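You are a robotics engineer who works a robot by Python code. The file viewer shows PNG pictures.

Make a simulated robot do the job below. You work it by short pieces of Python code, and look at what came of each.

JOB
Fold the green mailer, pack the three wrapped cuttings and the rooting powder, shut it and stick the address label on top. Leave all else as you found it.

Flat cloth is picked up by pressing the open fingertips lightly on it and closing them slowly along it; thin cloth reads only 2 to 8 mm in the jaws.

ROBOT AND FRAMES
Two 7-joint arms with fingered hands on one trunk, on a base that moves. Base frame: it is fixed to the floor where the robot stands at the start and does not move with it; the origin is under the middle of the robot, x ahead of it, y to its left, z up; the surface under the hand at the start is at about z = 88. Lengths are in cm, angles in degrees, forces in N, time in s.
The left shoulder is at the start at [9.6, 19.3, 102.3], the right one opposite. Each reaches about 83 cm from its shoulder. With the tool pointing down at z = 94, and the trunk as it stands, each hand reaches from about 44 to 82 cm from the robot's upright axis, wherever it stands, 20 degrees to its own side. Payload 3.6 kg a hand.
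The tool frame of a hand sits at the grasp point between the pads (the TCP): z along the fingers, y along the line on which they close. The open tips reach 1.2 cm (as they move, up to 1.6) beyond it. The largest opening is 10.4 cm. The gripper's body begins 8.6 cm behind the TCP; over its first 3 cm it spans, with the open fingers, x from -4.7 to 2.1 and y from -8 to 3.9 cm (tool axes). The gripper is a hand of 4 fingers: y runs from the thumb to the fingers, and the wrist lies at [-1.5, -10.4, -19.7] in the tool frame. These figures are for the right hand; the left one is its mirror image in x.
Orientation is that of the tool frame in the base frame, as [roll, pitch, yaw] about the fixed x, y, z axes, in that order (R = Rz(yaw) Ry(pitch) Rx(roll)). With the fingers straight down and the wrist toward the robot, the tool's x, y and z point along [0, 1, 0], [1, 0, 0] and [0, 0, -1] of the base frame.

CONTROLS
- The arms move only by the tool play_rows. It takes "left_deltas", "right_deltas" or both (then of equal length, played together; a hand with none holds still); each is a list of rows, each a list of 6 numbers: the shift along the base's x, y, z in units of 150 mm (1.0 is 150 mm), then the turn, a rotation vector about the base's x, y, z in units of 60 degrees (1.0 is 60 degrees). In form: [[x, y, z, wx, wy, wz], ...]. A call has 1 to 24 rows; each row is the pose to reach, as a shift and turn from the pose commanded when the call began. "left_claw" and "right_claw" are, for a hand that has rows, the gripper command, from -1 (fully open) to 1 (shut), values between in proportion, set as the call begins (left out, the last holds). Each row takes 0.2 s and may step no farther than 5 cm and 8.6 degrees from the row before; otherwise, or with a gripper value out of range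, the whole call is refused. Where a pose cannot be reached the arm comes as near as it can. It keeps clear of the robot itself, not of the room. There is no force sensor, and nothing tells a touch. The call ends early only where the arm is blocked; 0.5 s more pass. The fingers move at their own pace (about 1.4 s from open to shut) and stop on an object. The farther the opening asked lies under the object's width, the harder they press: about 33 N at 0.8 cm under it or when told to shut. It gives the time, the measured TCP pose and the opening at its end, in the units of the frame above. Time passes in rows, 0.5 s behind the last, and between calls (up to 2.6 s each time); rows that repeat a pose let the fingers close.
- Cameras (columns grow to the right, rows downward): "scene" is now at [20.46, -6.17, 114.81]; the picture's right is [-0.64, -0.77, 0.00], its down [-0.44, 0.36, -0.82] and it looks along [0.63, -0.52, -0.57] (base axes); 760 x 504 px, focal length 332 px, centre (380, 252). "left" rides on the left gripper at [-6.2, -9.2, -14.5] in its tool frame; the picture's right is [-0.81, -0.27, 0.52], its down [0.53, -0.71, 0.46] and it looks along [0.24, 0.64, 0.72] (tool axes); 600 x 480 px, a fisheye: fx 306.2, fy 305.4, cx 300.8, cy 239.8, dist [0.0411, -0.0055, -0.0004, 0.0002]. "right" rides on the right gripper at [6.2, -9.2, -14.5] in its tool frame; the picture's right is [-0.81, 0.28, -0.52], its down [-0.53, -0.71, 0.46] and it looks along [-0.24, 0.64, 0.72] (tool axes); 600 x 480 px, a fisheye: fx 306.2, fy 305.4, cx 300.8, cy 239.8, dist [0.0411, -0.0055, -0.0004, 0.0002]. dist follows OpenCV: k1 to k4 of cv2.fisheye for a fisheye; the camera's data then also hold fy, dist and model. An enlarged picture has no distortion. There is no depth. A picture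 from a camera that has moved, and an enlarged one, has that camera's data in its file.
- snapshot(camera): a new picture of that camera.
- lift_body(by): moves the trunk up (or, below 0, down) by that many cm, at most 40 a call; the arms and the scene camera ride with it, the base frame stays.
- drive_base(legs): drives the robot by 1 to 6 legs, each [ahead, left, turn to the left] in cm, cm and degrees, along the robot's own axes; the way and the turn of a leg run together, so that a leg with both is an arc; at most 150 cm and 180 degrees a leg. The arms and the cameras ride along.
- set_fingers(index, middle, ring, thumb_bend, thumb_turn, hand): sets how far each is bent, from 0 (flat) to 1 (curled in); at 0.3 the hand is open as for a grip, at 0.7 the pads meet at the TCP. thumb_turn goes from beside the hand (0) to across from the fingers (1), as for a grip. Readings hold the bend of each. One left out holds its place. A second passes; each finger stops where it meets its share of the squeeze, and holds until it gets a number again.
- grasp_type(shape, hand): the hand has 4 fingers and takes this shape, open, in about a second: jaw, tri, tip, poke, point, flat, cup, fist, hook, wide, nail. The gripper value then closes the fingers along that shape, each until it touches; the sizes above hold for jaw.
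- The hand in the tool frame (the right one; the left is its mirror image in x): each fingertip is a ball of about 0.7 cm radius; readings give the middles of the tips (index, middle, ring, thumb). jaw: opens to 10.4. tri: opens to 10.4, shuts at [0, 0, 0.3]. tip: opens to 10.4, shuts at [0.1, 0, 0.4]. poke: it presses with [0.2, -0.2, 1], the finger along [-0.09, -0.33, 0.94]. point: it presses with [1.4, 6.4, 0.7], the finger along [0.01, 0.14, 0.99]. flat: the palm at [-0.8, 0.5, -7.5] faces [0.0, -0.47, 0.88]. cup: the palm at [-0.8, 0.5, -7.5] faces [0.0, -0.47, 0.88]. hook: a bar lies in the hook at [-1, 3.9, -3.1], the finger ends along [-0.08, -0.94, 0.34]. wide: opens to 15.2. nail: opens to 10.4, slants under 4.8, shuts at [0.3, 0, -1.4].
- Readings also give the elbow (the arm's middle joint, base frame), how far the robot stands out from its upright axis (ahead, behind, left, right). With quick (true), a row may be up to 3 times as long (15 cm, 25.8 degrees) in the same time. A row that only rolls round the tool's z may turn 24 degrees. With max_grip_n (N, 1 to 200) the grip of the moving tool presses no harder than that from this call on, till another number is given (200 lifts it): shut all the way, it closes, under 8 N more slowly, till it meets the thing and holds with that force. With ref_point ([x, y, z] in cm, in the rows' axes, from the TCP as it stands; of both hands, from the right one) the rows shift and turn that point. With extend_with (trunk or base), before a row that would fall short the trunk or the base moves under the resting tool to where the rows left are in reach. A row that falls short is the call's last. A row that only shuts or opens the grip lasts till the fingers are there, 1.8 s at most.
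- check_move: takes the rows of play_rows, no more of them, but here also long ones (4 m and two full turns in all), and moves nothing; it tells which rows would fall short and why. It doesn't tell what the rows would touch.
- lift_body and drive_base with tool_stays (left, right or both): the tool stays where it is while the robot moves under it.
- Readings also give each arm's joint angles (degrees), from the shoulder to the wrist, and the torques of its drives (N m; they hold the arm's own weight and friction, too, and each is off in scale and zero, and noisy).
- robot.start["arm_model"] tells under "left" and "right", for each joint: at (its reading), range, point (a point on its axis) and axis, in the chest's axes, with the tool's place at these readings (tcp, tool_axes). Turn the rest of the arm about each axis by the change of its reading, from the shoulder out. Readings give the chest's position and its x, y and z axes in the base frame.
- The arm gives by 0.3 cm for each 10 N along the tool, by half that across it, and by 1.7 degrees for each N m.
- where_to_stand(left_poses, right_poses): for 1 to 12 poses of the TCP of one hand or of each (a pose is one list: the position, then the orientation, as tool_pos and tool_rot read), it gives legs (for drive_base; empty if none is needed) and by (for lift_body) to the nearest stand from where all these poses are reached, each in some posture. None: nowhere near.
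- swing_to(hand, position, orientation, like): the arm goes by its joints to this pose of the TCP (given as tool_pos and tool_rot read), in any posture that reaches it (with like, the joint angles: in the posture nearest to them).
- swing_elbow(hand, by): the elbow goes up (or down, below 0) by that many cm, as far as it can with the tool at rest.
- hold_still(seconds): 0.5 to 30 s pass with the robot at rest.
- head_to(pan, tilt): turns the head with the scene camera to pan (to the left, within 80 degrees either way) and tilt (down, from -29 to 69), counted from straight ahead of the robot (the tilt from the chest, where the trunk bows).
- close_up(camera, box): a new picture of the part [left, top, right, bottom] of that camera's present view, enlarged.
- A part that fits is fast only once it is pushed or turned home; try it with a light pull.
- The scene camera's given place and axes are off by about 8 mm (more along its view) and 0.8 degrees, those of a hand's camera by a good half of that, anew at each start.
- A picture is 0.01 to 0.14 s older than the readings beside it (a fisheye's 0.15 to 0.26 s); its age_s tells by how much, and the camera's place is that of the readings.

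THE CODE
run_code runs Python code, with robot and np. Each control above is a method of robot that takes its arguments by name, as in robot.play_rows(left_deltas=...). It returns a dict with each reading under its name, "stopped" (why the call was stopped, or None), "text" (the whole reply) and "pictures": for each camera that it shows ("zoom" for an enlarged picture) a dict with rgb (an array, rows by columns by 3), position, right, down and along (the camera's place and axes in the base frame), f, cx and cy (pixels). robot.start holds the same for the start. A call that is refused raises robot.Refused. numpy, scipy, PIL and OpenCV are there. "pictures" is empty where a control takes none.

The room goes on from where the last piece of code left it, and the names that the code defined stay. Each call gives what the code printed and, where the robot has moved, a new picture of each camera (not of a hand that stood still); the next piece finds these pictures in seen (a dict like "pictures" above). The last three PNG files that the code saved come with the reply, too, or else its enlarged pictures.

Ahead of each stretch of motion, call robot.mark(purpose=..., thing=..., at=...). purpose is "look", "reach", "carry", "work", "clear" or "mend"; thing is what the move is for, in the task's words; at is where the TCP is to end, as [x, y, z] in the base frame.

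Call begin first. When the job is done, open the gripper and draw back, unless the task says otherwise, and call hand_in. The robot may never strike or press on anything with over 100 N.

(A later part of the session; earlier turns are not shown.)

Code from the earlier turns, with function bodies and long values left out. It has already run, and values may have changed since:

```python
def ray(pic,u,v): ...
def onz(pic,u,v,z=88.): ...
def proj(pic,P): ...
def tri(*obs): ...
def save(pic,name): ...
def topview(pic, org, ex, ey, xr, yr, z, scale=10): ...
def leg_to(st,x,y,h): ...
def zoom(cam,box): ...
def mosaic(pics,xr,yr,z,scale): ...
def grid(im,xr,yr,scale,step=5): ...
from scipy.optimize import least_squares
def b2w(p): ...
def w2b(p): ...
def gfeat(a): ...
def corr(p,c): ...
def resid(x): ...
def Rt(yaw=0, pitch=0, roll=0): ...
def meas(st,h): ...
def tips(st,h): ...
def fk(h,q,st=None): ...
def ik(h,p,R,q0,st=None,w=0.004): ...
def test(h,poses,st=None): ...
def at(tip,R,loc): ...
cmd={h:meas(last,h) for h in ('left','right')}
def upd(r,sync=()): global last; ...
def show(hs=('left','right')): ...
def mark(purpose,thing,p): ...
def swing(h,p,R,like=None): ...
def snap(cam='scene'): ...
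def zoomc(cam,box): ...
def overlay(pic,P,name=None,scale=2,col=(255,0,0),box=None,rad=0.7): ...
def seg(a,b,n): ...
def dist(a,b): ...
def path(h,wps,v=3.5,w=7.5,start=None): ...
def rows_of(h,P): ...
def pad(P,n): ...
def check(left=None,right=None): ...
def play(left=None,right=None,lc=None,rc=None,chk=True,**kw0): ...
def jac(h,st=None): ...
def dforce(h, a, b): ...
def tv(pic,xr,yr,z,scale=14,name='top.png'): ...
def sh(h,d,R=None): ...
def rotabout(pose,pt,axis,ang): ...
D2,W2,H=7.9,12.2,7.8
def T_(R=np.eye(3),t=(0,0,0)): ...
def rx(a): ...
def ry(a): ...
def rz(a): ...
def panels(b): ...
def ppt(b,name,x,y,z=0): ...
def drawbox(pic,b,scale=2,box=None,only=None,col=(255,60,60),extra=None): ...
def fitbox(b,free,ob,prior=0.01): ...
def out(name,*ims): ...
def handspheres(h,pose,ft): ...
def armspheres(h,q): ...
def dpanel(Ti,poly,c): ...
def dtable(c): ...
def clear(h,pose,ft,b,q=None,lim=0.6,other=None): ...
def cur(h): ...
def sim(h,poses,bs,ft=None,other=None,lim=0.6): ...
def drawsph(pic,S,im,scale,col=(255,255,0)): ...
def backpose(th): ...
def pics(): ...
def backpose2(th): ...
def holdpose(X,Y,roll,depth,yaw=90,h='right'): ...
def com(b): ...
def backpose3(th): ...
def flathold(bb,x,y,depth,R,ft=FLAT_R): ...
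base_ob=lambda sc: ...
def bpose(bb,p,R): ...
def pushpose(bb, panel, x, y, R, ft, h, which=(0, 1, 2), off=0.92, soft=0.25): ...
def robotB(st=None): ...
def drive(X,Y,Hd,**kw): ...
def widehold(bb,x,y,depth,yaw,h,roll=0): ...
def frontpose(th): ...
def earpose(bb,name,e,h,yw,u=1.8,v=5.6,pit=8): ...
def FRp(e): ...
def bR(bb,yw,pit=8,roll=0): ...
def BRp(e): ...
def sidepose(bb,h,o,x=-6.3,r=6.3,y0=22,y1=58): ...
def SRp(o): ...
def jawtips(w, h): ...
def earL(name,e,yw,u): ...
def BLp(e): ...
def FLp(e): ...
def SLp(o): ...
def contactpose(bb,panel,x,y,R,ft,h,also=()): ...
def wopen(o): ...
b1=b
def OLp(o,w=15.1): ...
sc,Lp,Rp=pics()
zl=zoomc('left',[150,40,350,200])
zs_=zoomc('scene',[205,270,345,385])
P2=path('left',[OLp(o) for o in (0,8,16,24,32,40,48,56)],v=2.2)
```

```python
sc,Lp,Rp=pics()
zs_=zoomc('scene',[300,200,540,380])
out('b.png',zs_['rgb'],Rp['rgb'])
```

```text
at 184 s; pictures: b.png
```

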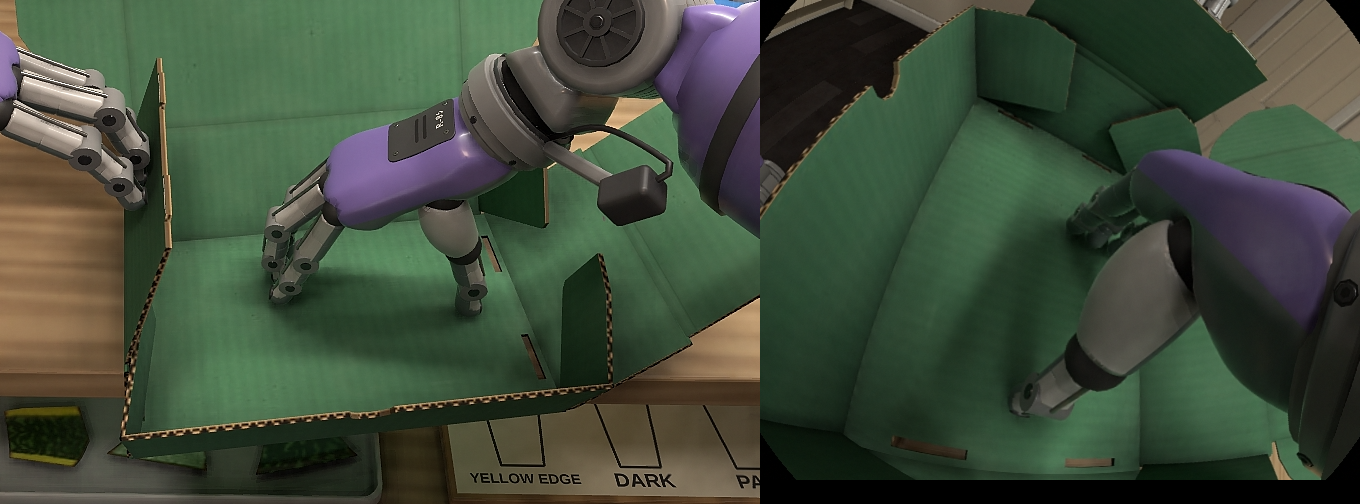

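```python
Z=zs_
ob=[(Z,'base',4.1,-11.75,(492,254)),(Z,'base',-4.1,-11.75,(534,357)),(Z,'F',-H,12,(124,437)),(Z,'F',-H,-12,(611,383)),(Z,'FR',-6.05,-7.4,(599,254)),(Z,'FR',-.3,-7.4,(564,283)),(Z,'BR',.3,-7.4,(545,227)),(Z,'OR',-8,-7.85,(691,342)),(Z,'IL',-7.35,7.65,(171,248)),(Z,'IL',7.35,7.65,(162,59)),(Z,'lid',0,11.2,(110,133))][:-1]
ob+=[(sc,'DL',12.3,6.9,(288,181)),(sc,'tuck',7.3,0,(384,116)),(sc,'lid',15.35,11.2,(325,161)),(sc,'lid',15.35,-11.2,(445,155)),(Rp,'base',-4.1,-11.75,(170,447)),(Rp,'base',4.1,-11.75,(330,462)),(Rp,'base',-D2,W2,(218,98)),(Rp,'FL',-.3,7.4,(308,112)),(Rp,'FL',-6.05,7.4,(317,43)),(Rp,'BL',6.05,7.4,(352,125))][:-1]
ob+=[(Rp,'IL',7.35,7.65,(507,78)),(Lp,'IL',-7.35,7.65,(313,114)),(Lp,'OL',-8,7.85,(377,195)),(Lp,'F',-H,12,(412,182)),(Lp,'F',-H,-12,(321,84))]
b=fitbox(dict(b1,OL=92,IL=15,FL=92,BL=92),['x','y','yaw','F','B','OL','IL','FL','FR','BR','OR'],ob); b1=dict(b,BL=b['FL'])
out('a.png',drawbox(Z,b1,1),drawbox(Rp,b1,1),drawbox(Lp,b1,1))
```

```text
{'x': 45.81, 'y': 15.83, 'yaw': 7.67, 'F': 66.01, 'B': 56.08, 'OL': 94.59, 'IL': 15.64, 'FL': 97.89, 'FR': 74.02, 'BR': 74.69, 'OR': 40.82} res [0.4 1.  2.2 0.6 0.3 0.4 0.4 1.3 1.  1.4 0.7 1.1 0.8 0.6 4.4 2.6 2.  3.8 0.9 2.6 0.7 0.7 3.  3.2]
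at 184 s; pictures: a.png
```

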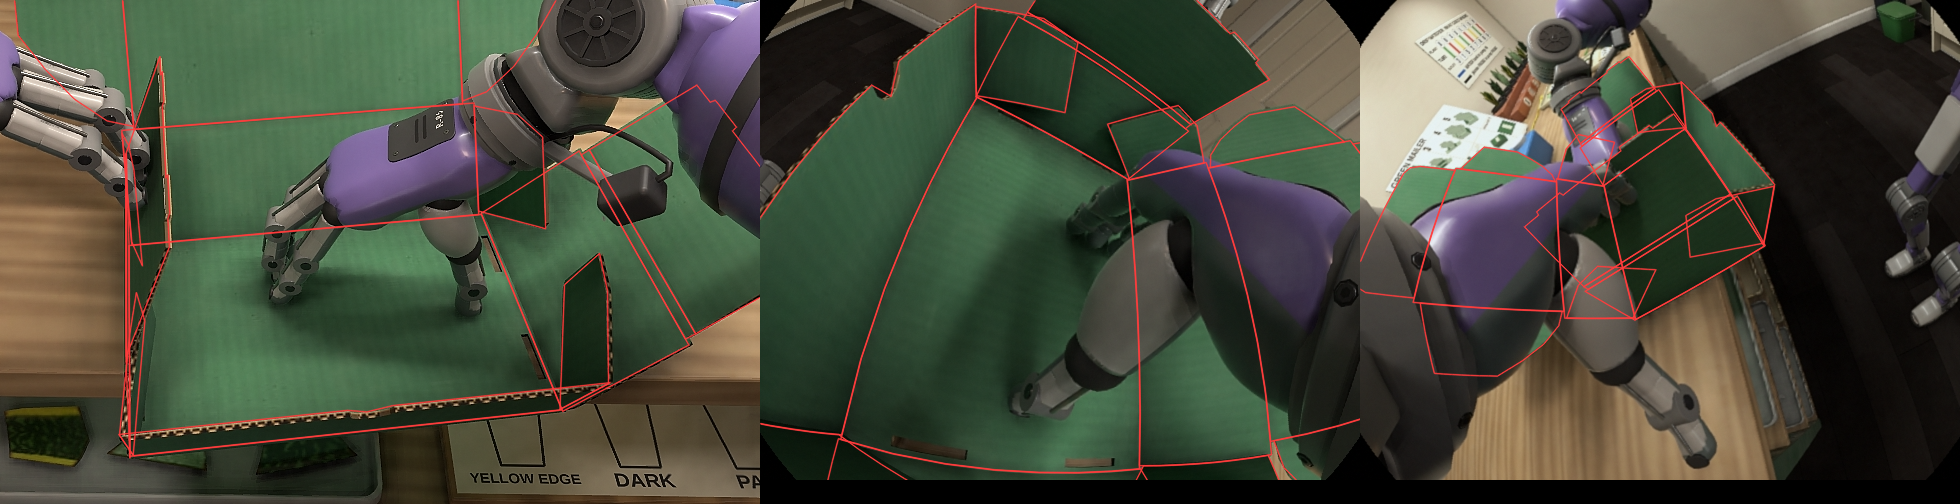

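```python
MA=np.array([[0,0,1],[1,0,0],[0,1,0.]]).T
def digits(w,t=1.3):
    F=jawtips(w,'right'); s=np.radians((10.35-w)/5.5*30)
    return F[2]+t*np.array([-0.03,np.sin(s),-np.cos(s)]), F[3]+(t+0.25)*np.array([0.03,-np.sin(s),-np.cos(s)])
def RA(phi,psi=10): return rz(b1['yaw'])@ry(-phi)@rx(-psi)@MA
def inbox(bb,p): return (np.linalg.inv(panels(bb)['base'][0])@np.r_[p,1])[:3]
YA=-13.05
def earc(name,ang,v,rad=0.75):
    bb=dict(b1,**{name[0]:ang}); s=1 if name[0]=='B' else -1
    p=inbox(b1,ppt(bb,name,s*(7.6-0.061*v+rad),-v)); p[1]=YA; return p
def Apose(pr_,pt_=None,w=None,phi=None):
    if w is None:
        def f(v_):
            a,c=digits(v_[0]); d=rz(-b1['yaw'])@RA(v_[1])@(c-a); return [d[0]-(pt_[0]-pr_[0]),d[2]-(pt_[2]-pr_[2])]
        w,phi=least_squares(f,[8,15],bounds=([0,-20],[10.35,40])).x
    a,c=digits(w); R=RA(phi); P=at(ppt(b1,'base',*pr_),R,a)
    return P,w,phi,inbox(b1,P[0]+R@c)
for B_ in (52,56,65,75,85,91):
    P,w,phi,th=Apose(earc('BR',B_,3.8),w=10.35,phi=np.interp(B_,[56,91],[9,4])); print(B_,earc('BR',B_,3.8),th)
pr_=earc('BR',91,3.8)-[0,0,0.2]
for F_,v in ((62,4.1),(66,4.0),(75,3.9),(83,3.8),(91,3.8)):
    P,w,phi,th=Apose(pr_,earc('FR',F_,v,0.8)); print(F_,earc('FR',F_,v,0.8),round(w,2),round(phi,1),th)
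print(inbox(b1,ppt(b1,'FR',-7.3,-4.9)),inbox(b1,ppt(b1,'FR',-6.05,-7.4)),inbox(b1,ppt(b1,'BR',7.3,-4.9)),inbox(b1,ppt(b1,'BR',6.05,-7.4)))
J10=jawtips(10.35,'right')
s0=Apose(earc('BR',54,3.6)+[0.3,0,1.0],w=10.35,phi=9)[0]
wp=[sh('right',[0,-0.5,4]),bpose(b1,(0.3,-5,12),Rt(74,8,0)),(s0[0]+[0,0,4],s0[1]),s0]
PA=path('right',wp,v=3.3,w=8.3); sim('right',PA,[dict(b1,OL=60,IL=0,FL=80,BL=78)]*len(PA),ft=J10,lim=0.5)
print(check(right=PA))
```

```text
52 [ 10.01 -13.05   8.65] [ -2.08 -12.51   9.61]
56 [  9.4  -13.05   8.78] [ -2.69 -12.51   9.74]
65 [  8.01 -13.05   8.91] [ -4.05 -12.51  10.13]
75 [  6.46 -13.05   8.79] [ -5.57 -12.51  10.32]
85 [  4.96 -13.05   8.41] [ -7.03 -12.51  10.23]
91 [  4.09 -13.05   8.05] [ -7.87 -12.51  10.06]
62 [ -8.25 -13.05   9.05] 10.35 8.0 [ -7.98 -12.51   9.02]
66 [ -7.7  -13.05   9.01] 9.97 8.2 [ -7.7  -12.5    9.01]
75 [ -6.39 -13.05   8.85] 8.1 10.1 [ -6.39 -12.49   8.85]
83 [ -5.27 -13.05   8.55] 6.49 13.3 [ -5.27 -12.48   8.55]
91 [ -4.1  -13.05   8.1 ] 4.83 18.4 [ -4.1  -12.47   8.1 ]
[ -6.56 -13.35   8.58] [ -3.86 -14.04   8.42] [  8.05 -13.29   8.69] [  5.35 -13.95   9.  ]
0 [46.9 12.5 90.5] e0.0 [ 88  33 -70  78  96 -64 -49] []
1 [46.9 12.3 92.5] e0.0 [ 90  34 -69  79  96 -66 -47] []
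2 [46.9 11.8 95.1] e0.0 [ 90  36 -67  82  98 -66 -46] []
3 [46.8 11.4 97.6] e0.0 [ 91  38 -64  84 100 -67 -45] []
4 [ 46.8  10.9 100.2] e0.0 [ 91  40 -62  85 102 -68 -44] []
5 [ 47.1  10.4 100.5] e0.0 [ 89  40 -58  82 106 -68 -43] []
6 [ 47.5  10.  100.7] e0.0 [ 86  40 -54  79 108 -68 -41] []
7 [ 47.9   9.5 101. ] e0.0 [ 83  39 -49  77 110 -69 -38] []
8 [ 48.3   9.  101.3] e0.0 [ 79  39 -44  75 111 -70 -35] []
9 [ 48.6   8.5 101.5] e0.0 [ 76  37 -39  73 112 -70 -32] []
10 [ 49.    8.1 101.8] e0.0 [ 72  36 -33  72 112 -70 -28] []
11 [ 49.4   7.6 102.1] e0.0 [ 69  35 -28  71 111 -70 -23] []
12 [ 49.7   7.1 102.3] e0.0 [ 65  33 -22  71 111 -69 -18] []
13 [ 50.1   6.6 102.6] e0.0 [ 62  32 -17  72 110 -68 -13] []
14 [ 50.5   6.2 102.9] e0.0 [ 59  30 -13  73 108 -66  -7] []
15 [ 50.9   5.7 103.1] e0.0 [ 55  28  -8  75 107 -64  -1] []
16 [ 51.2   5.2 103.4] e0.0 [ 52  26  -5  77 105 -62   6] []
17 [ 51.2   5.2 101.4] e0.0 [ 52  24  -3  74 104 -64   2] ['IR:flange -0.9in']
18 [51.2  5.2 99.4] e0.0 [ 51  22  -1  71 103 -65  -1] ['IR:flange -2.8in']
True
at 186 s; pictures: scene
```

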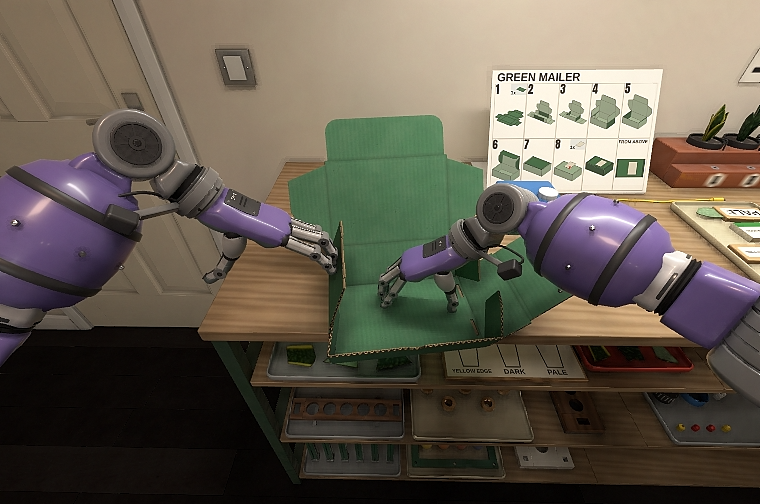

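```python
import inspect
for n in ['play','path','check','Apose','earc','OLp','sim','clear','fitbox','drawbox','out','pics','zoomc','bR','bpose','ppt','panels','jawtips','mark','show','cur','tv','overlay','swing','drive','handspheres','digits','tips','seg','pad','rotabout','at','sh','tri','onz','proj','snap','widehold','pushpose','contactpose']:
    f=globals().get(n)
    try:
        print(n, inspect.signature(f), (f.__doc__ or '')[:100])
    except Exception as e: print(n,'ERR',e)
print(b1)
sc,Lp,Rp=pics()
out('now_sc',drawbox(sc,b1,2))
show()
```

```text
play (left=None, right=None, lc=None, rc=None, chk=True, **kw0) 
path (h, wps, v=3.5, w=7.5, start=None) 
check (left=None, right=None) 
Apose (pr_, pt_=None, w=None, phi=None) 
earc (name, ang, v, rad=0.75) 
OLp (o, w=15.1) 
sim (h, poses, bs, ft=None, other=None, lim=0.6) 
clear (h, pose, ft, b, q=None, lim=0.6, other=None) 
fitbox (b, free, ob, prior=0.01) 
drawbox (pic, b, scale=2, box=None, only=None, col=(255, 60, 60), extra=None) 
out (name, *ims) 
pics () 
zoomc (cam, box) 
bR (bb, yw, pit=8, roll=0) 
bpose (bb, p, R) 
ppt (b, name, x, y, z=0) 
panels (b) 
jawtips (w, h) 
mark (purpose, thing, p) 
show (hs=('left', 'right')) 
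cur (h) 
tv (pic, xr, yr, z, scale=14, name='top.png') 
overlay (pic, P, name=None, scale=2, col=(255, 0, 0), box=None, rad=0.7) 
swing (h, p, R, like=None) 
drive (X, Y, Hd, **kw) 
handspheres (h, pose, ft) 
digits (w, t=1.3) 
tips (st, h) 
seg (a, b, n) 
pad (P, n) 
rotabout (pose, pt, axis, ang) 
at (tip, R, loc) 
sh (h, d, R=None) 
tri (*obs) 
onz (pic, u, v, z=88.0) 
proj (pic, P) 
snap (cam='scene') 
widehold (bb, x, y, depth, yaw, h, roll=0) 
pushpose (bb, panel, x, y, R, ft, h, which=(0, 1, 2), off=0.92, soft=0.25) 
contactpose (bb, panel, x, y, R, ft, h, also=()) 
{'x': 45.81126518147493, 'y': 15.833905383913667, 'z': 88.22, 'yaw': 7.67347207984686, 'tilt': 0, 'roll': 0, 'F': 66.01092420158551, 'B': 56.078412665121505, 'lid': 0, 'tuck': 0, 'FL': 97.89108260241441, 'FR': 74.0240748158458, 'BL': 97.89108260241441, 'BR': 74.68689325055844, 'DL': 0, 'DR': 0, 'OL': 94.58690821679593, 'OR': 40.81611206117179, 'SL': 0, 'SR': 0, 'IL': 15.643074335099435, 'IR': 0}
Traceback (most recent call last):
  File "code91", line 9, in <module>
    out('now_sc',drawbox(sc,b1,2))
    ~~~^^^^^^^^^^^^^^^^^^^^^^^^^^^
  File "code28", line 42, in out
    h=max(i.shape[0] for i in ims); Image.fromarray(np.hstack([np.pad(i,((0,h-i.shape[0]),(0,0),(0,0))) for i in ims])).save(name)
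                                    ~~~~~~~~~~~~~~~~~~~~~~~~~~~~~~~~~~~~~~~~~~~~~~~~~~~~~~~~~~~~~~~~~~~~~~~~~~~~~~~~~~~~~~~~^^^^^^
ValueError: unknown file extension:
at 189 s; pictures: none, as the robot has not moved
```

```python
out('now_sc.png',drawbox(sc,b1,2))
out('now_h.png',drawbox(Lp,b1,1.5),drawbox(Rp,b1,1.5))
show()
print(len(PA), np.round(PA[-1][0],2)); 
import linecache
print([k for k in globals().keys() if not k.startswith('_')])
```

```text
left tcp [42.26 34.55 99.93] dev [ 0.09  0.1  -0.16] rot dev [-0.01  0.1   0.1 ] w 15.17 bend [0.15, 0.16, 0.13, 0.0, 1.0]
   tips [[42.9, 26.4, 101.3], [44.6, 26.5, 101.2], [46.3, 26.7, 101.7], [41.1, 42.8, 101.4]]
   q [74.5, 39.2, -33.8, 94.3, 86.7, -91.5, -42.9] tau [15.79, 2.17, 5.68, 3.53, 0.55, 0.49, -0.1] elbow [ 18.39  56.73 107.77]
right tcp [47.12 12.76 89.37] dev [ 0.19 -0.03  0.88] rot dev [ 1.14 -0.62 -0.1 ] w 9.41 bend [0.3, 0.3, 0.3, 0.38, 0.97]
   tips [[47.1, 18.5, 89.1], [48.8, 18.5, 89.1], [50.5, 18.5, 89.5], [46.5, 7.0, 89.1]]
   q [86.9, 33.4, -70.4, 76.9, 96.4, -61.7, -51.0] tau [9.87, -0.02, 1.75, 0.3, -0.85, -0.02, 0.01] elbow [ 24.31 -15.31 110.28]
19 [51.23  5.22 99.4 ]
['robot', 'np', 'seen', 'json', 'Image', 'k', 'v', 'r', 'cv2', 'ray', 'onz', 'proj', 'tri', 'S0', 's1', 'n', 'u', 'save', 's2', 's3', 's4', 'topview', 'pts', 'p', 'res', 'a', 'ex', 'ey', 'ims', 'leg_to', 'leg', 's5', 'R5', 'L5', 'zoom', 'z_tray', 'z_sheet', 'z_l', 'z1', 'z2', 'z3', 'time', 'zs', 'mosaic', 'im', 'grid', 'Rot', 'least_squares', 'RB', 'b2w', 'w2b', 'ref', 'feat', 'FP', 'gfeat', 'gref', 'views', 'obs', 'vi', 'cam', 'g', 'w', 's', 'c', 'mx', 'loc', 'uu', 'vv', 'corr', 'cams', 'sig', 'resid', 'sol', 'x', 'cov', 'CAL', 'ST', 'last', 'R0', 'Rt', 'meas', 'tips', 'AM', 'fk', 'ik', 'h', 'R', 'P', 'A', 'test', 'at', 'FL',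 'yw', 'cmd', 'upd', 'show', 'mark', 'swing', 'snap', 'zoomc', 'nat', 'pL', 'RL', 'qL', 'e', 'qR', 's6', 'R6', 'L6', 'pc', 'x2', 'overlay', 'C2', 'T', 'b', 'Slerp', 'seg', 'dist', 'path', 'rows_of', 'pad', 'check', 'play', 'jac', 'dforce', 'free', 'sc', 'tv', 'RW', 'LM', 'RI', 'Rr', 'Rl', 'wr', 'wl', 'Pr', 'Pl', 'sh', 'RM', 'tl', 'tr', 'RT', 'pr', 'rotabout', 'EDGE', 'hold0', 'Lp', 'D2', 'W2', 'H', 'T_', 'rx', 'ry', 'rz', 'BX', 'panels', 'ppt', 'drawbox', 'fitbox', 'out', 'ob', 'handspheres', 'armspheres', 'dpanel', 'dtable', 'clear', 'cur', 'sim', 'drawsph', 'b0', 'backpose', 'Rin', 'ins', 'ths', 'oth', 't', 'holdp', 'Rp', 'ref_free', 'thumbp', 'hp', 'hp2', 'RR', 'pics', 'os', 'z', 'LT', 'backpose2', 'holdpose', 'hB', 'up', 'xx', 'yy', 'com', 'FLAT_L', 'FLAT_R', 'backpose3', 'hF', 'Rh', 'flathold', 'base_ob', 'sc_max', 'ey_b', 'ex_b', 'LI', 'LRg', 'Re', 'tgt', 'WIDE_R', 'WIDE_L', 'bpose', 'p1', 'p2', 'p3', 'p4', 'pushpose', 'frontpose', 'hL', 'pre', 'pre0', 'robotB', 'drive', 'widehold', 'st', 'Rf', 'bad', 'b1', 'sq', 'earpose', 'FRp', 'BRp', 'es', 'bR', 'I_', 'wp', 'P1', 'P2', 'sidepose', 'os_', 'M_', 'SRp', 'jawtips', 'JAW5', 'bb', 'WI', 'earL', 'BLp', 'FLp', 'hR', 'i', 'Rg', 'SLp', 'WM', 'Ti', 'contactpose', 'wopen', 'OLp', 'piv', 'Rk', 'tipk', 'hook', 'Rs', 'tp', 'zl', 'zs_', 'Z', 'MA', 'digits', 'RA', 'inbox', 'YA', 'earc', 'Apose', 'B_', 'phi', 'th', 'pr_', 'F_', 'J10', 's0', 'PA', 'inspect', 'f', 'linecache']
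at 189 s; pictures: now_sc.png, now_h.png
```

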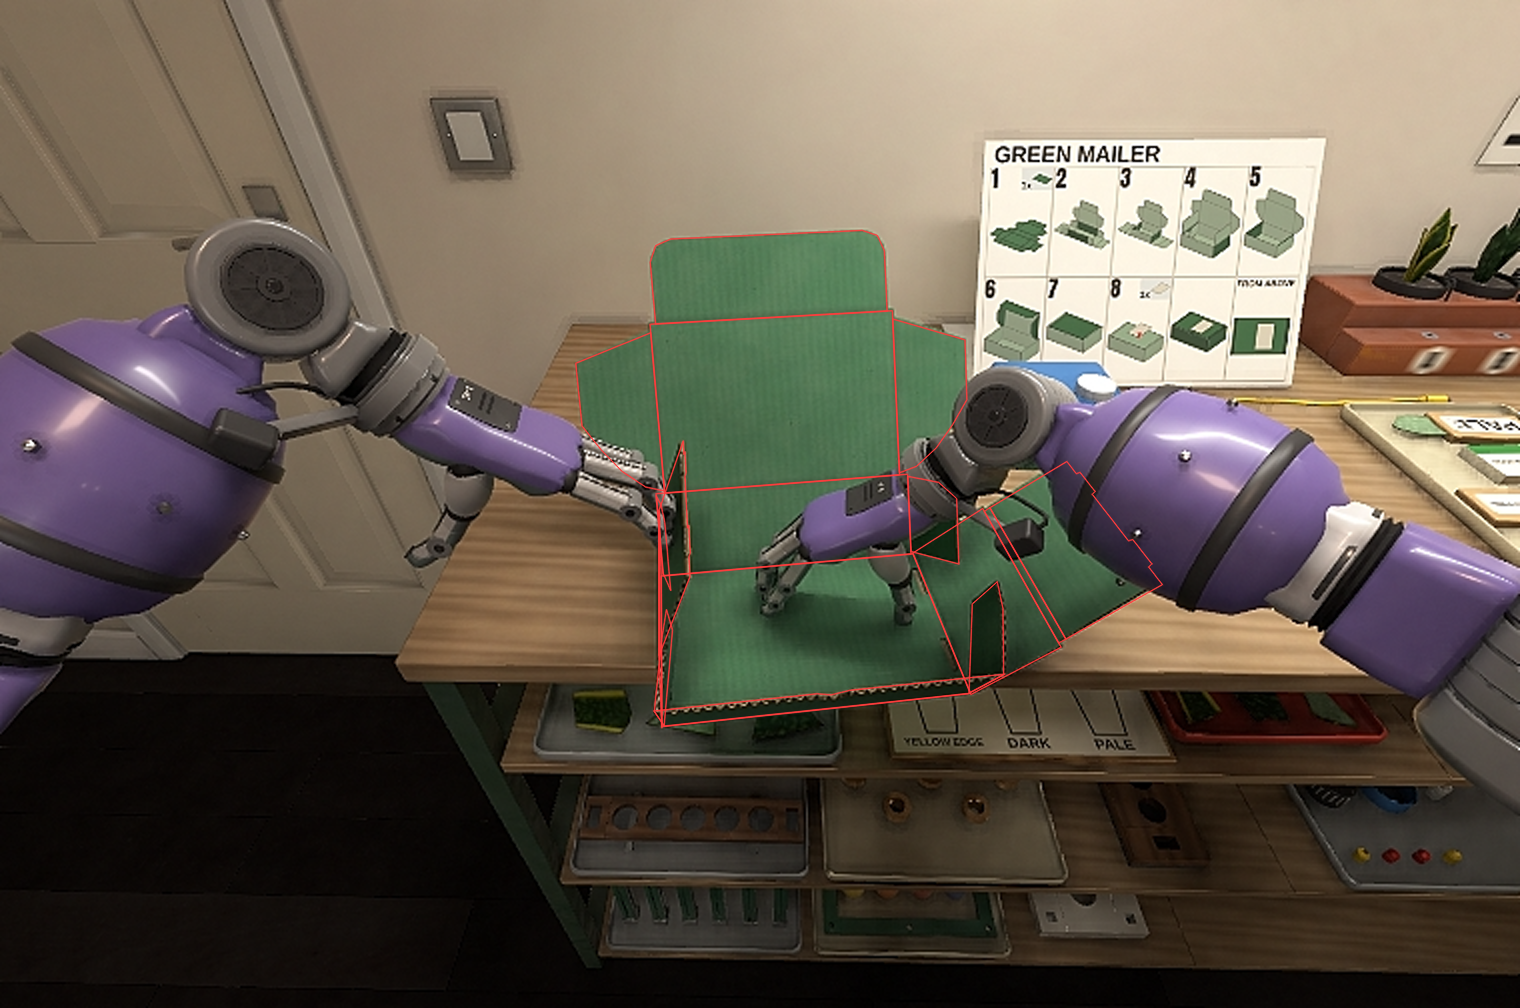

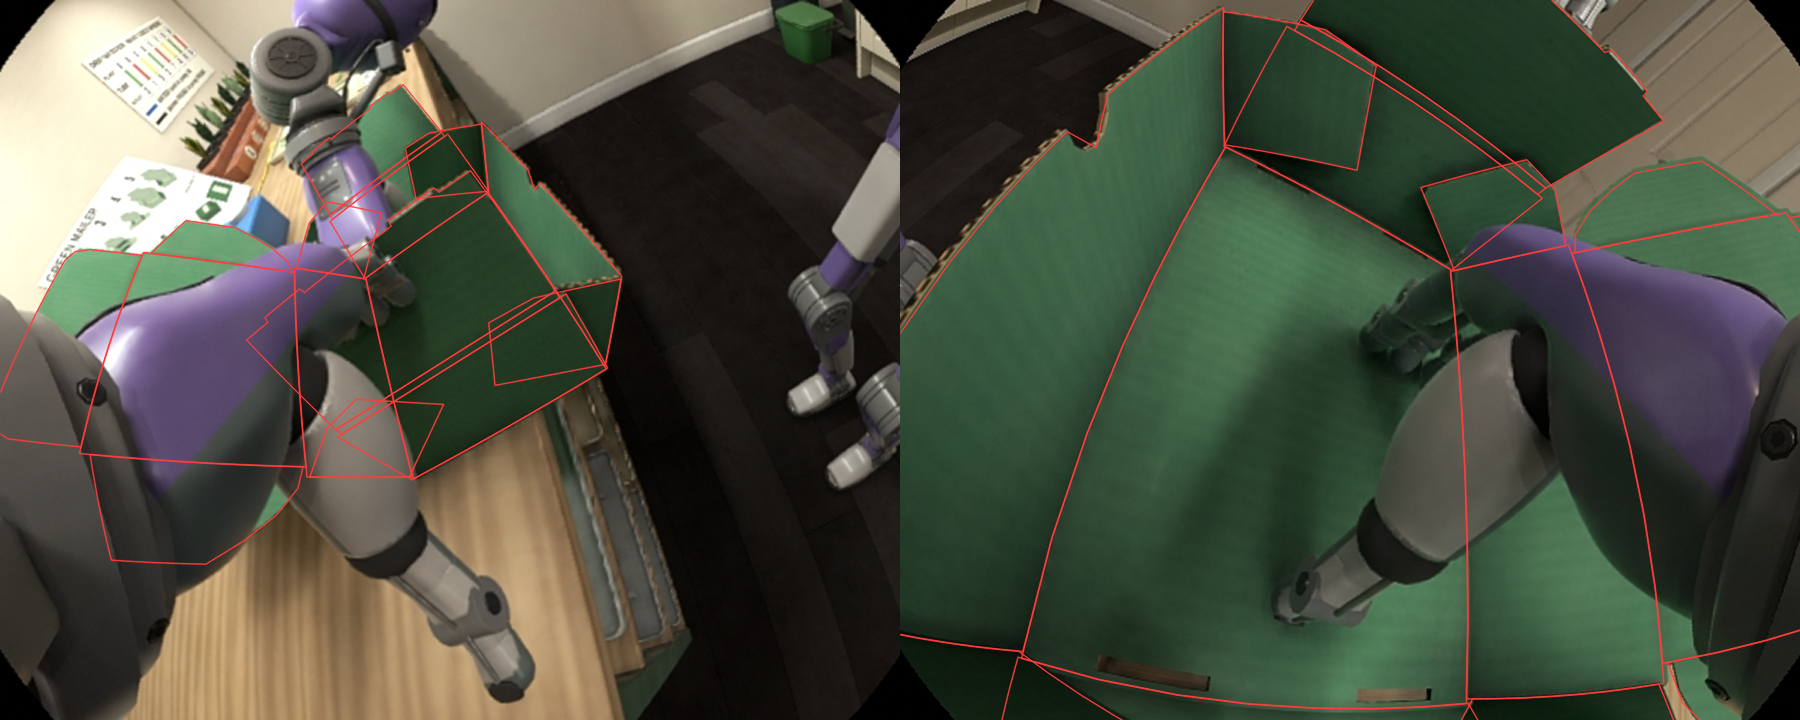

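```python
np.set_printoptions(precision=2,suppress=True,linewidth=200)
for p,R in PA[::2]+[PA[-1]]:
    print(p, 'box',inbox(b1,p), 'z',R[:,2],'y',R[:,1])
print('s0',s0)
for o in (101,80,62): print(o,OLp(o)[0],inbox(b1,OLp(o)[0]),OLp(o)[1][:,2])
for B_ in (56,70,91):
    a=Apose(earc('BR',B_,3.8),w=10.35,phi=np.interp(B_,[56,91],[9,4]))
    print(B_,a[0][0],inbox(b1,a[0][0]),a[0][1][:,2],a[0][1][:,1],a[1:], inbox(b1,earc('BR',B_,3.8)))
for F_ in (66,75,83,91):
    a=Apose(earc('BR',91,3.8)-[0,0,0.2], earc('FR',F_,3.8,0.8))
    print(F_,a[0][0],inbox(b1,a[0][0]),a[0][1][:,2],a[0][1][:,1],a[1:])
import dis
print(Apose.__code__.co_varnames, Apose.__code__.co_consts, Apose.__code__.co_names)
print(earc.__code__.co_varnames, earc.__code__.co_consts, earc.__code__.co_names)
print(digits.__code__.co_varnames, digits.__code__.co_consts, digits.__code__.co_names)
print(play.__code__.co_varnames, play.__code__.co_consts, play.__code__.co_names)
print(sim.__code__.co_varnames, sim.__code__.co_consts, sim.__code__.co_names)
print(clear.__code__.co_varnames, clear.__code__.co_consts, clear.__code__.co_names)
```

```text
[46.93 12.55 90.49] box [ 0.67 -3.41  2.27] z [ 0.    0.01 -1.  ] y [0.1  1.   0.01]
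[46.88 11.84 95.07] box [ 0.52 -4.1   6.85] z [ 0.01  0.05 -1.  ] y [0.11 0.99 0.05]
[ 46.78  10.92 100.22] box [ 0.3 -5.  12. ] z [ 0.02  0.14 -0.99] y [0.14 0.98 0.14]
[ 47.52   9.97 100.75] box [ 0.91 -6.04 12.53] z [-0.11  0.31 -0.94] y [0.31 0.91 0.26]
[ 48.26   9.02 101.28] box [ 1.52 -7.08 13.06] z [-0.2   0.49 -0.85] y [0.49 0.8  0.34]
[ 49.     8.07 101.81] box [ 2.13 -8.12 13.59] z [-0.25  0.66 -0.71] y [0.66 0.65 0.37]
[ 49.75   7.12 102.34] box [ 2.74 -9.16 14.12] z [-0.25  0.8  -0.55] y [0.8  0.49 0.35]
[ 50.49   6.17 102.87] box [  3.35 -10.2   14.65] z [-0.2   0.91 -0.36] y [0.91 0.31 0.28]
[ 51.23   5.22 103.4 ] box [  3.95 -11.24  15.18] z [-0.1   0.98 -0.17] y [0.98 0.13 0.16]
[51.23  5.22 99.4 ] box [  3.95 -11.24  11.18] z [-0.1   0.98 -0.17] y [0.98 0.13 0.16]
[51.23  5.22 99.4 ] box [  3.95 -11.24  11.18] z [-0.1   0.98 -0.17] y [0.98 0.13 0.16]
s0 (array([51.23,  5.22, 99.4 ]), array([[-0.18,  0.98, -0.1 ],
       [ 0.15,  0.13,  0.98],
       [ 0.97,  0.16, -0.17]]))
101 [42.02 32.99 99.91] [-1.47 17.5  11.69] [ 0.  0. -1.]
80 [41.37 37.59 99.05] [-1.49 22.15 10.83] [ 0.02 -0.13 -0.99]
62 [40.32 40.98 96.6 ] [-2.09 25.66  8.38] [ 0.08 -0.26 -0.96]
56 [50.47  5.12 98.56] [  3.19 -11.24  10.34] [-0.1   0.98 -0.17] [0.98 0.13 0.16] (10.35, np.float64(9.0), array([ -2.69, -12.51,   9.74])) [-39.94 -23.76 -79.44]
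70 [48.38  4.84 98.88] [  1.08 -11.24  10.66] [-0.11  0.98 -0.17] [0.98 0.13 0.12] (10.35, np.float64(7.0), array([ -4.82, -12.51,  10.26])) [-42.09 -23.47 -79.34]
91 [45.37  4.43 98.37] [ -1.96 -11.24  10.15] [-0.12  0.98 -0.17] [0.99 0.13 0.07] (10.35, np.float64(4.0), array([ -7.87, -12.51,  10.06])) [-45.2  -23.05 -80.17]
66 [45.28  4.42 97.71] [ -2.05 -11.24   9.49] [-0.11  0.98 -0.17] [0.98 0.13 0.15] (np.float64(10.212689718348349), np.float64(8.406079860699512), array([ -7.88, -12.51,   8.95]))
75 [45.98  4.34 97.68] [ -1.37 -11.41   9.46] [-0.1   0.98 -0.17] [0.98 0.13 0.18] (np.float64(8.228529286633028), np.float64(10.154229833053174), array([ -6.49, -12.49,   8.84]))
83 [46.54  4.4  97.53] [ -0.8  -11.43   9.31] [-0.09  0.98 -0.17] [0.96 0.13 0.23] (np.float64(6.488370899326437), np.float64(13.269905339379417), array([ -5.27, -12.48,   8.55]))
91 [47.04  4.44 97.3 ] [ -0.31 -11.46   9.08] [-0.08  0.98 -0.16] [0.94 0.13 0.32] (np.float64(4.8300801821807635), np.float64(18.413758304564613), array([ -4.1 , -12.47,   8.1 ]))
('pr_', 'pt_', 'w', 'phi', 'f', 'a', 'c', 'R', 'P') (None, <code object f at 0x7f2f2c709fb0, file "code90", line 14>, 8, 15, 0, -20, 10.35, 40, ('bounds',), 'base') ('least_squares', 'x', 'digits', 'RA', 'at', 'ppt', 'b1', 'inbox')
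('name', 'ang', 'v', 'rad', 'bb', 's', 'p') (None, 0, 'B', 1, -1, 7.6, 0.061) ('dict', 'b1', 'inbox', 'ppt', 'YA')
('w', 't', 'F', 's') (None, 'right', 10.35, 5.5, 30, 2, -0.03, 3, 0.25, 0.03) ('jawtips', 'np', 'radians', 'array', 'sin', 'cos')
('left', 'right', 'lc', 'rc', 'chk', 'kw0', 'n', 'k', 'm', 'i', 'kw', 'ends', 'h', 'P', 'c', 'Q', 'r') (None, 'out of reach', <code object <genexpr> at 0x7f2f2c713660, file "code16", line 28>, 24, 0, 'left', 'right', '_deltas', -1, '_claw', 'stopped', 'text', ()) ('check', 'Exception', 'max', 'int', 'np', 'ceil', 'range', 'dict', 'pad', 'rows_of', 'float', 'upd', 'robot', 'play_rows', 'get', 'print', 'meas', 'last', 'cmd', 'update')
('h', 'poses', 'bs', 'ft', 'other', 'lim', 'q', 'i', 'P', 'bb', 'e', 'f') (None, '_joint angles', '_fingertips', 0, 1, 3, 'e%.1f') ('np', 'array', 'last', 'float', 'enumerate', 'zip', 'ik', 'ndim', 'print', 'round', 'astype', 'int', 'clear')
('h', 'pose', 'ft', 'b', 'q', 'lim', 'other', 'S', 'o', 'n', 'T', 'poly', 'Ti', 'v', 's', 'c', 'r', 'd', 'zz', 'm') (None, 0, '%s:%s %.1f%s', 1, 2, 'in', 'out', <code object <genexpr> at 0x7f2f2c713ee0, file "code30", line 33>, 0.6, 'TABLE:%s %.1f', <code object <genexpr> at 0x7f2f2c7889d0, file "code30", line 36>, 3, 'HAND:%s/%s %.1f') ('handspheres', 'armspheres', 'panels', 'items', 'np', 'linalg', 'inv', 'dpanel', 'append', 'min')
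at 189 s; pictures: none, as the robot has not moved
```

```python
mark('reach','right ears of the mailer (to hold the front and back walls upright)',s0[0])
PL=[OLp(o) for o in (94,86,78,70,62)]
PL=path('left',PL)
PR=[cmd['right']]*(len(PL)-1)+list(PA)
print(len(PL),len(PR))
r=play(left=PL,right=PR)
show()
sc,Lp,Rp=pics()
bb=dict(b1,OL=58,OR=28,IL=8,FL=88,BL=88)
out('a.png',drawbox(sc,bb,2))
out('b.png',drawbox(Lp,bb,1.5),drawbox(Rp,bb,1.5))
```

```text
5 23
left tcp [40.24 41.02 96.47] dev [-0.07  0.04 -0.13] rot dev [ 0.06  0.23 -0.16] w 15.16 bend [0.14, 0.16, 0.13, 0.0, 1.0]
   tips [[41.9, 33.7, 100.0], [43.6, 34.1, 100.0], [45.2, 34.7, 100.5], [37.8, 49.1, 95.6]]
   q [52.4, 51.1, -18.4, 96.5, 100.2, -76.2, -54.5] tau [12.19, 7.76, 6.31, 3.79, 0.73, 0.46, -0.09] elbow [  9.43  61.78 105.17]
right tcp [51.19  5.08 99.36] dev [-0.04 -0.15 -0.04] rot dev [-0.32  0.18  0.17] w 10.36 bend [0.3, 0.3, 0.3, 0.3, 0.97]
   tips [[56.6, 6.3, 100.7], [57.1, 6.1, 99.1], [57.6, 5.6, 97.6], [45.3, 4.4, 98.5]]
   q [57.9, 41.4, -34.6, 71.9, 139.0, -46.9, -14.1] tau [14.15, 5.3, 6.31, 4.52, 0.65, 0.07, -0.02] elbow [ 15.05 -20.22 102.84]
at 194 s; pictures: scene, right, left, a.png, b.png
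```

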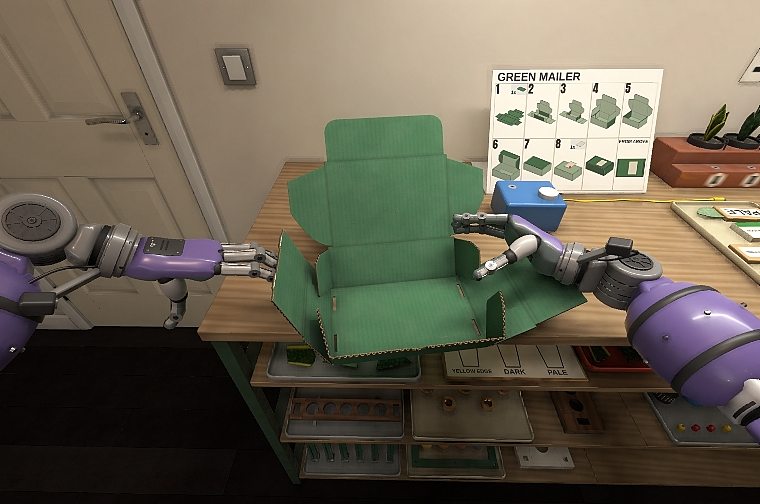

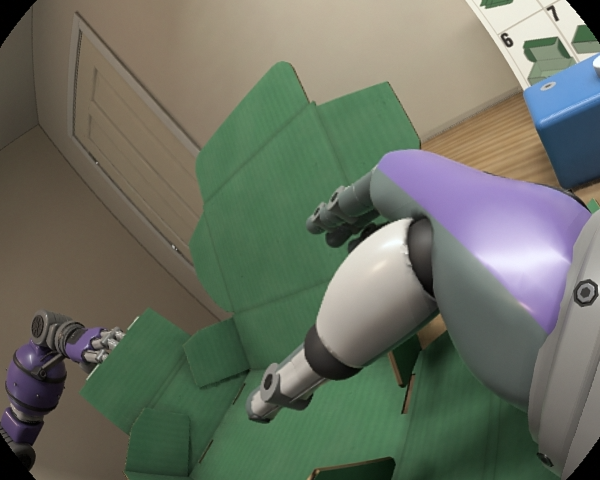

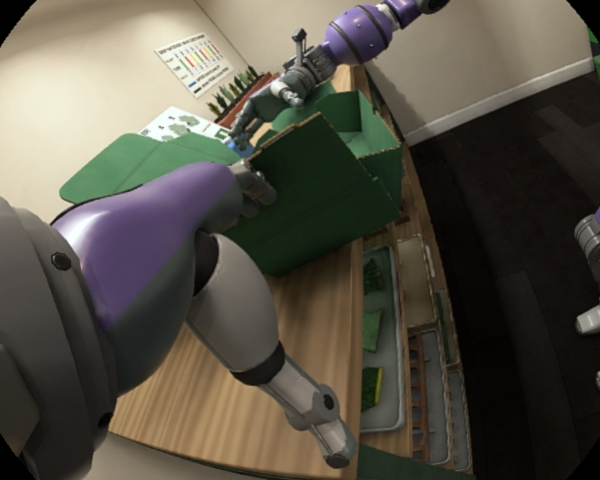

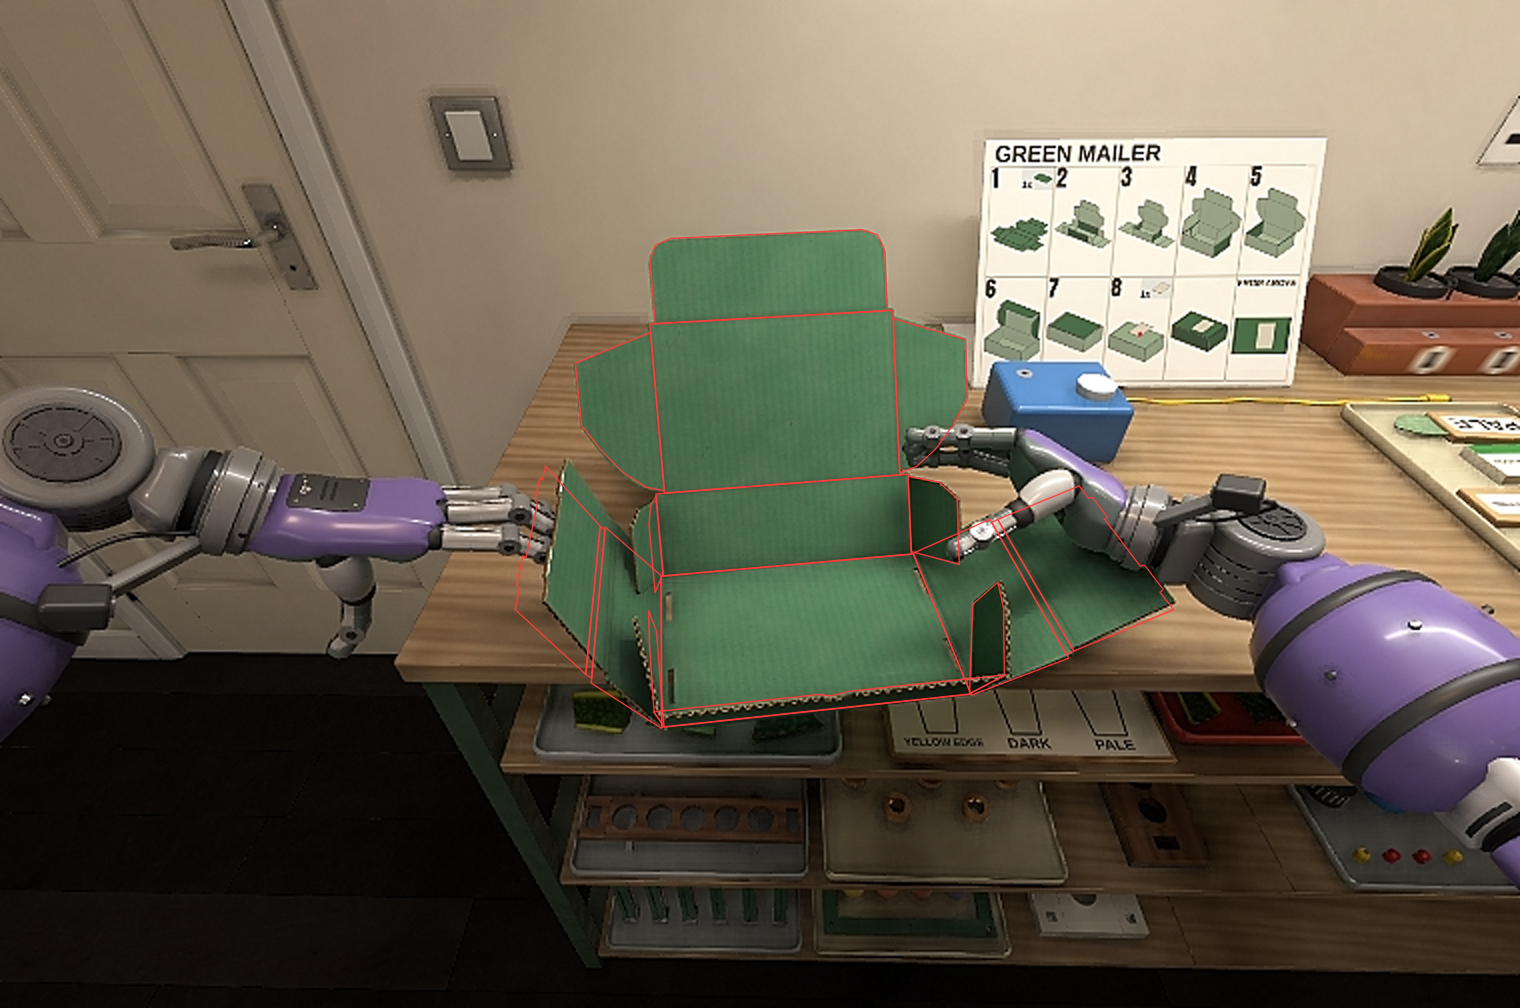

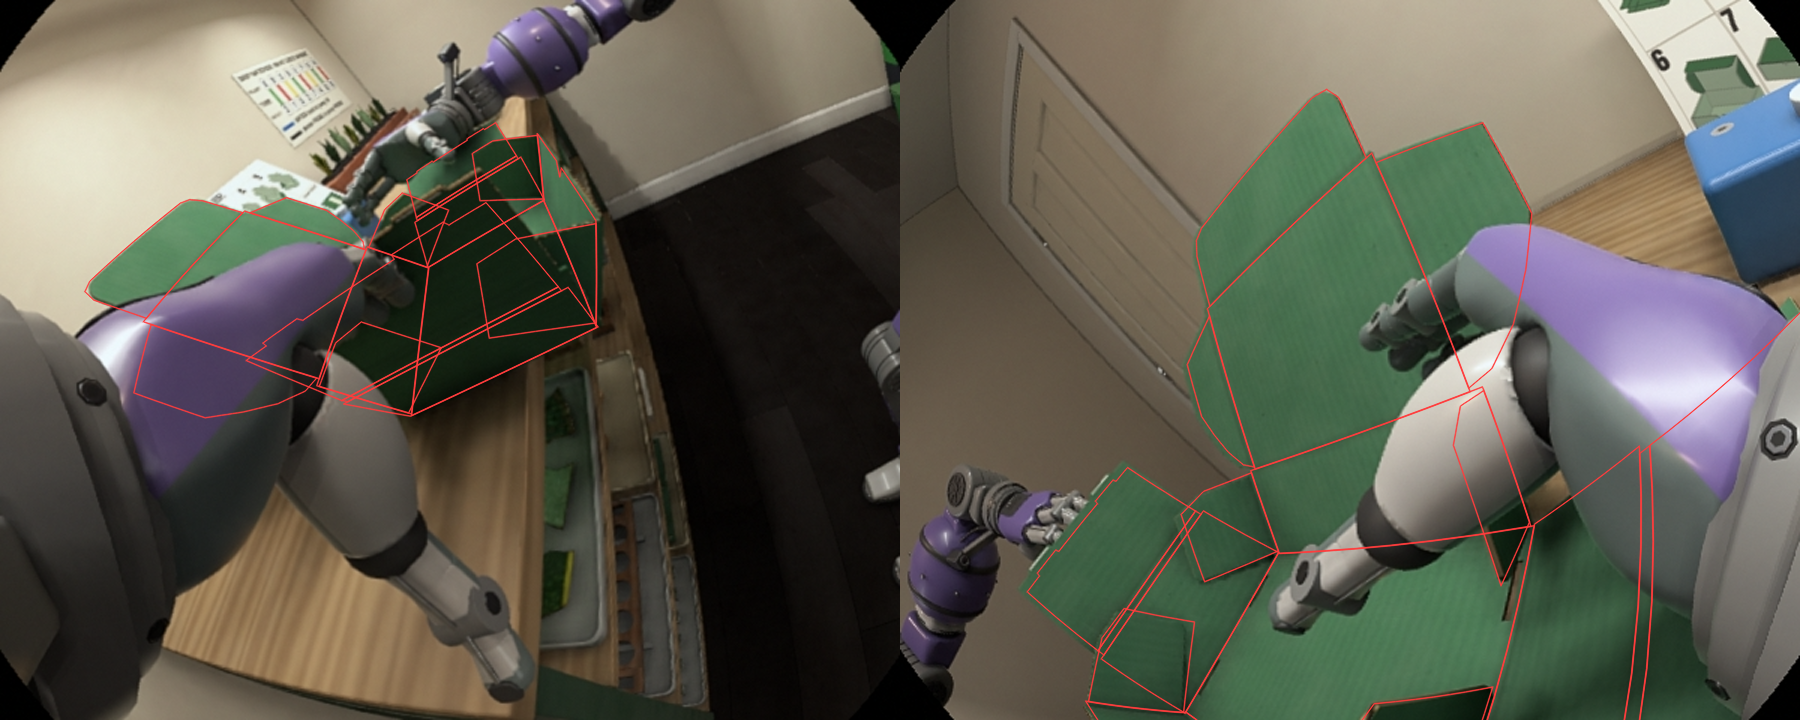

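```python
for n,(T,poly) in panels(b1).items(): print(n,np.round(poly,2).tolist())
z=zoomc('scene',[255,215,385,375])
z2=zoomc('scene',[430,205,600,365])
bb=dict(b1,OL=60,OR=30,IL=14,FL=77,BL=77)
out('a.png',drawbox(z,bb,1.5),drawbox(z2,bb,1.5))
print(z['rgb'].shape,z2['rgb'].shape)
```

```text
base [[-7.9, -12.2], [7.9, -12.2], [7.9, 12.2], [-7.9, 12.2]]
F [[0.0, -12.0], [-7.8, -12.0], [-7.8, -1.1], [-6.7, 0.0], [-7.8, 1.1], [-7.8, 12.0], [0.0, 12.0]]
B [[0.0, -12.0], [7.8, -12.0], [7.8, 12.0], [0.0, 12.0]]
lid [[0.0, -11.2], [15.35, -11.2], [15.35, 11.2], [0.0, 11.2]]
tuck [[0.0, -10.7], [5.4, -10.7], [6.8, -10.1], [7.3, -8.7], [7.3, 8.7], [6.8, 10.1], [5.4, 10.7], [0.0, 10.7]]
FL [[-0.25, 0.0], [-0.3, 7.4], [-6.05, 7.4], [-7.3, 4.9], [-7.6, 0.0]]
BL [[0.25, 0.0], [0.3, 7.4], [6.05, 7.4], [7.3, 4.9], [7.6, 0.0]]
DL [[0.2, 0.0], [0.7, 1.7], [2.3, 3.7], [4.4, 5.4], [6.7, 6.9], [12.3, 6.9], [14.6, 0.0]]
OL [[-8.0, 0.0], [-8.0, 7.85], [8.0, 7.85], [8.0, 0.0]]
SL [[-7.6, 0.0], [-7.6, 0.6], [7.6, 0.6], [7.6, 0.0]]
IL [[-7.6, 0.0], [-7.35, 7.65], [-5.6, 7.65], [-5.5, 7.95], [-2.9, 7.95], [-2.8, 7.65], [2.8, 7.65], [2.9, 7.95], [5.5, 7.95], [5.6, 7.65], [7.35, 7.65], [7.6, 0.0]]
FR [[-0.25, 0.0], [-0.3, -7.4], [-6.05, -7.4], [-7.3, -4.9], [-7.6, 0.0]]
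BR [[0.25, 0.0], [0.3, -7.4], [6.05, -7.4], [7.3, -4.9], [7.6, 0.0]]
DR [[0.2, 0.0], [0.7, -1.7], [2.3, -3.7], [4.4, -5.4], [6.7, -6.9], [12.3, -6.9], [14.6, 0.0]]
OR [[-8.0, 0.0], [-8.0, -7.85], [8.0, -7.85], [8.0, 0.0]]
SR [[-7.6, 0.0], [-7.6, -0.6], [7.6, -0.6], [7.6, 0.0]]
IR [[-7.6, 0.0], [-7.35, -7.65], [-5.6, -7.65], [-5.5, -7.95], [-2.9, -7.95], [-2.8, -7.65], [2.8, -7.65], [2.9, -7.95], [5.5, -7.95], [5.6, -7.65], [7.35, -7.65], [7.6, 0.0]]
(504, 760, 3) (504, 760, 3)
at 194 s; pictures: none, as the robot has not moved
```

```python
out('a.png',drawbox(z,bb,2)); out('b.png',drawbox(z2,bb,2))
```

```text
at 194 s; pictures: a.png, b.png
```

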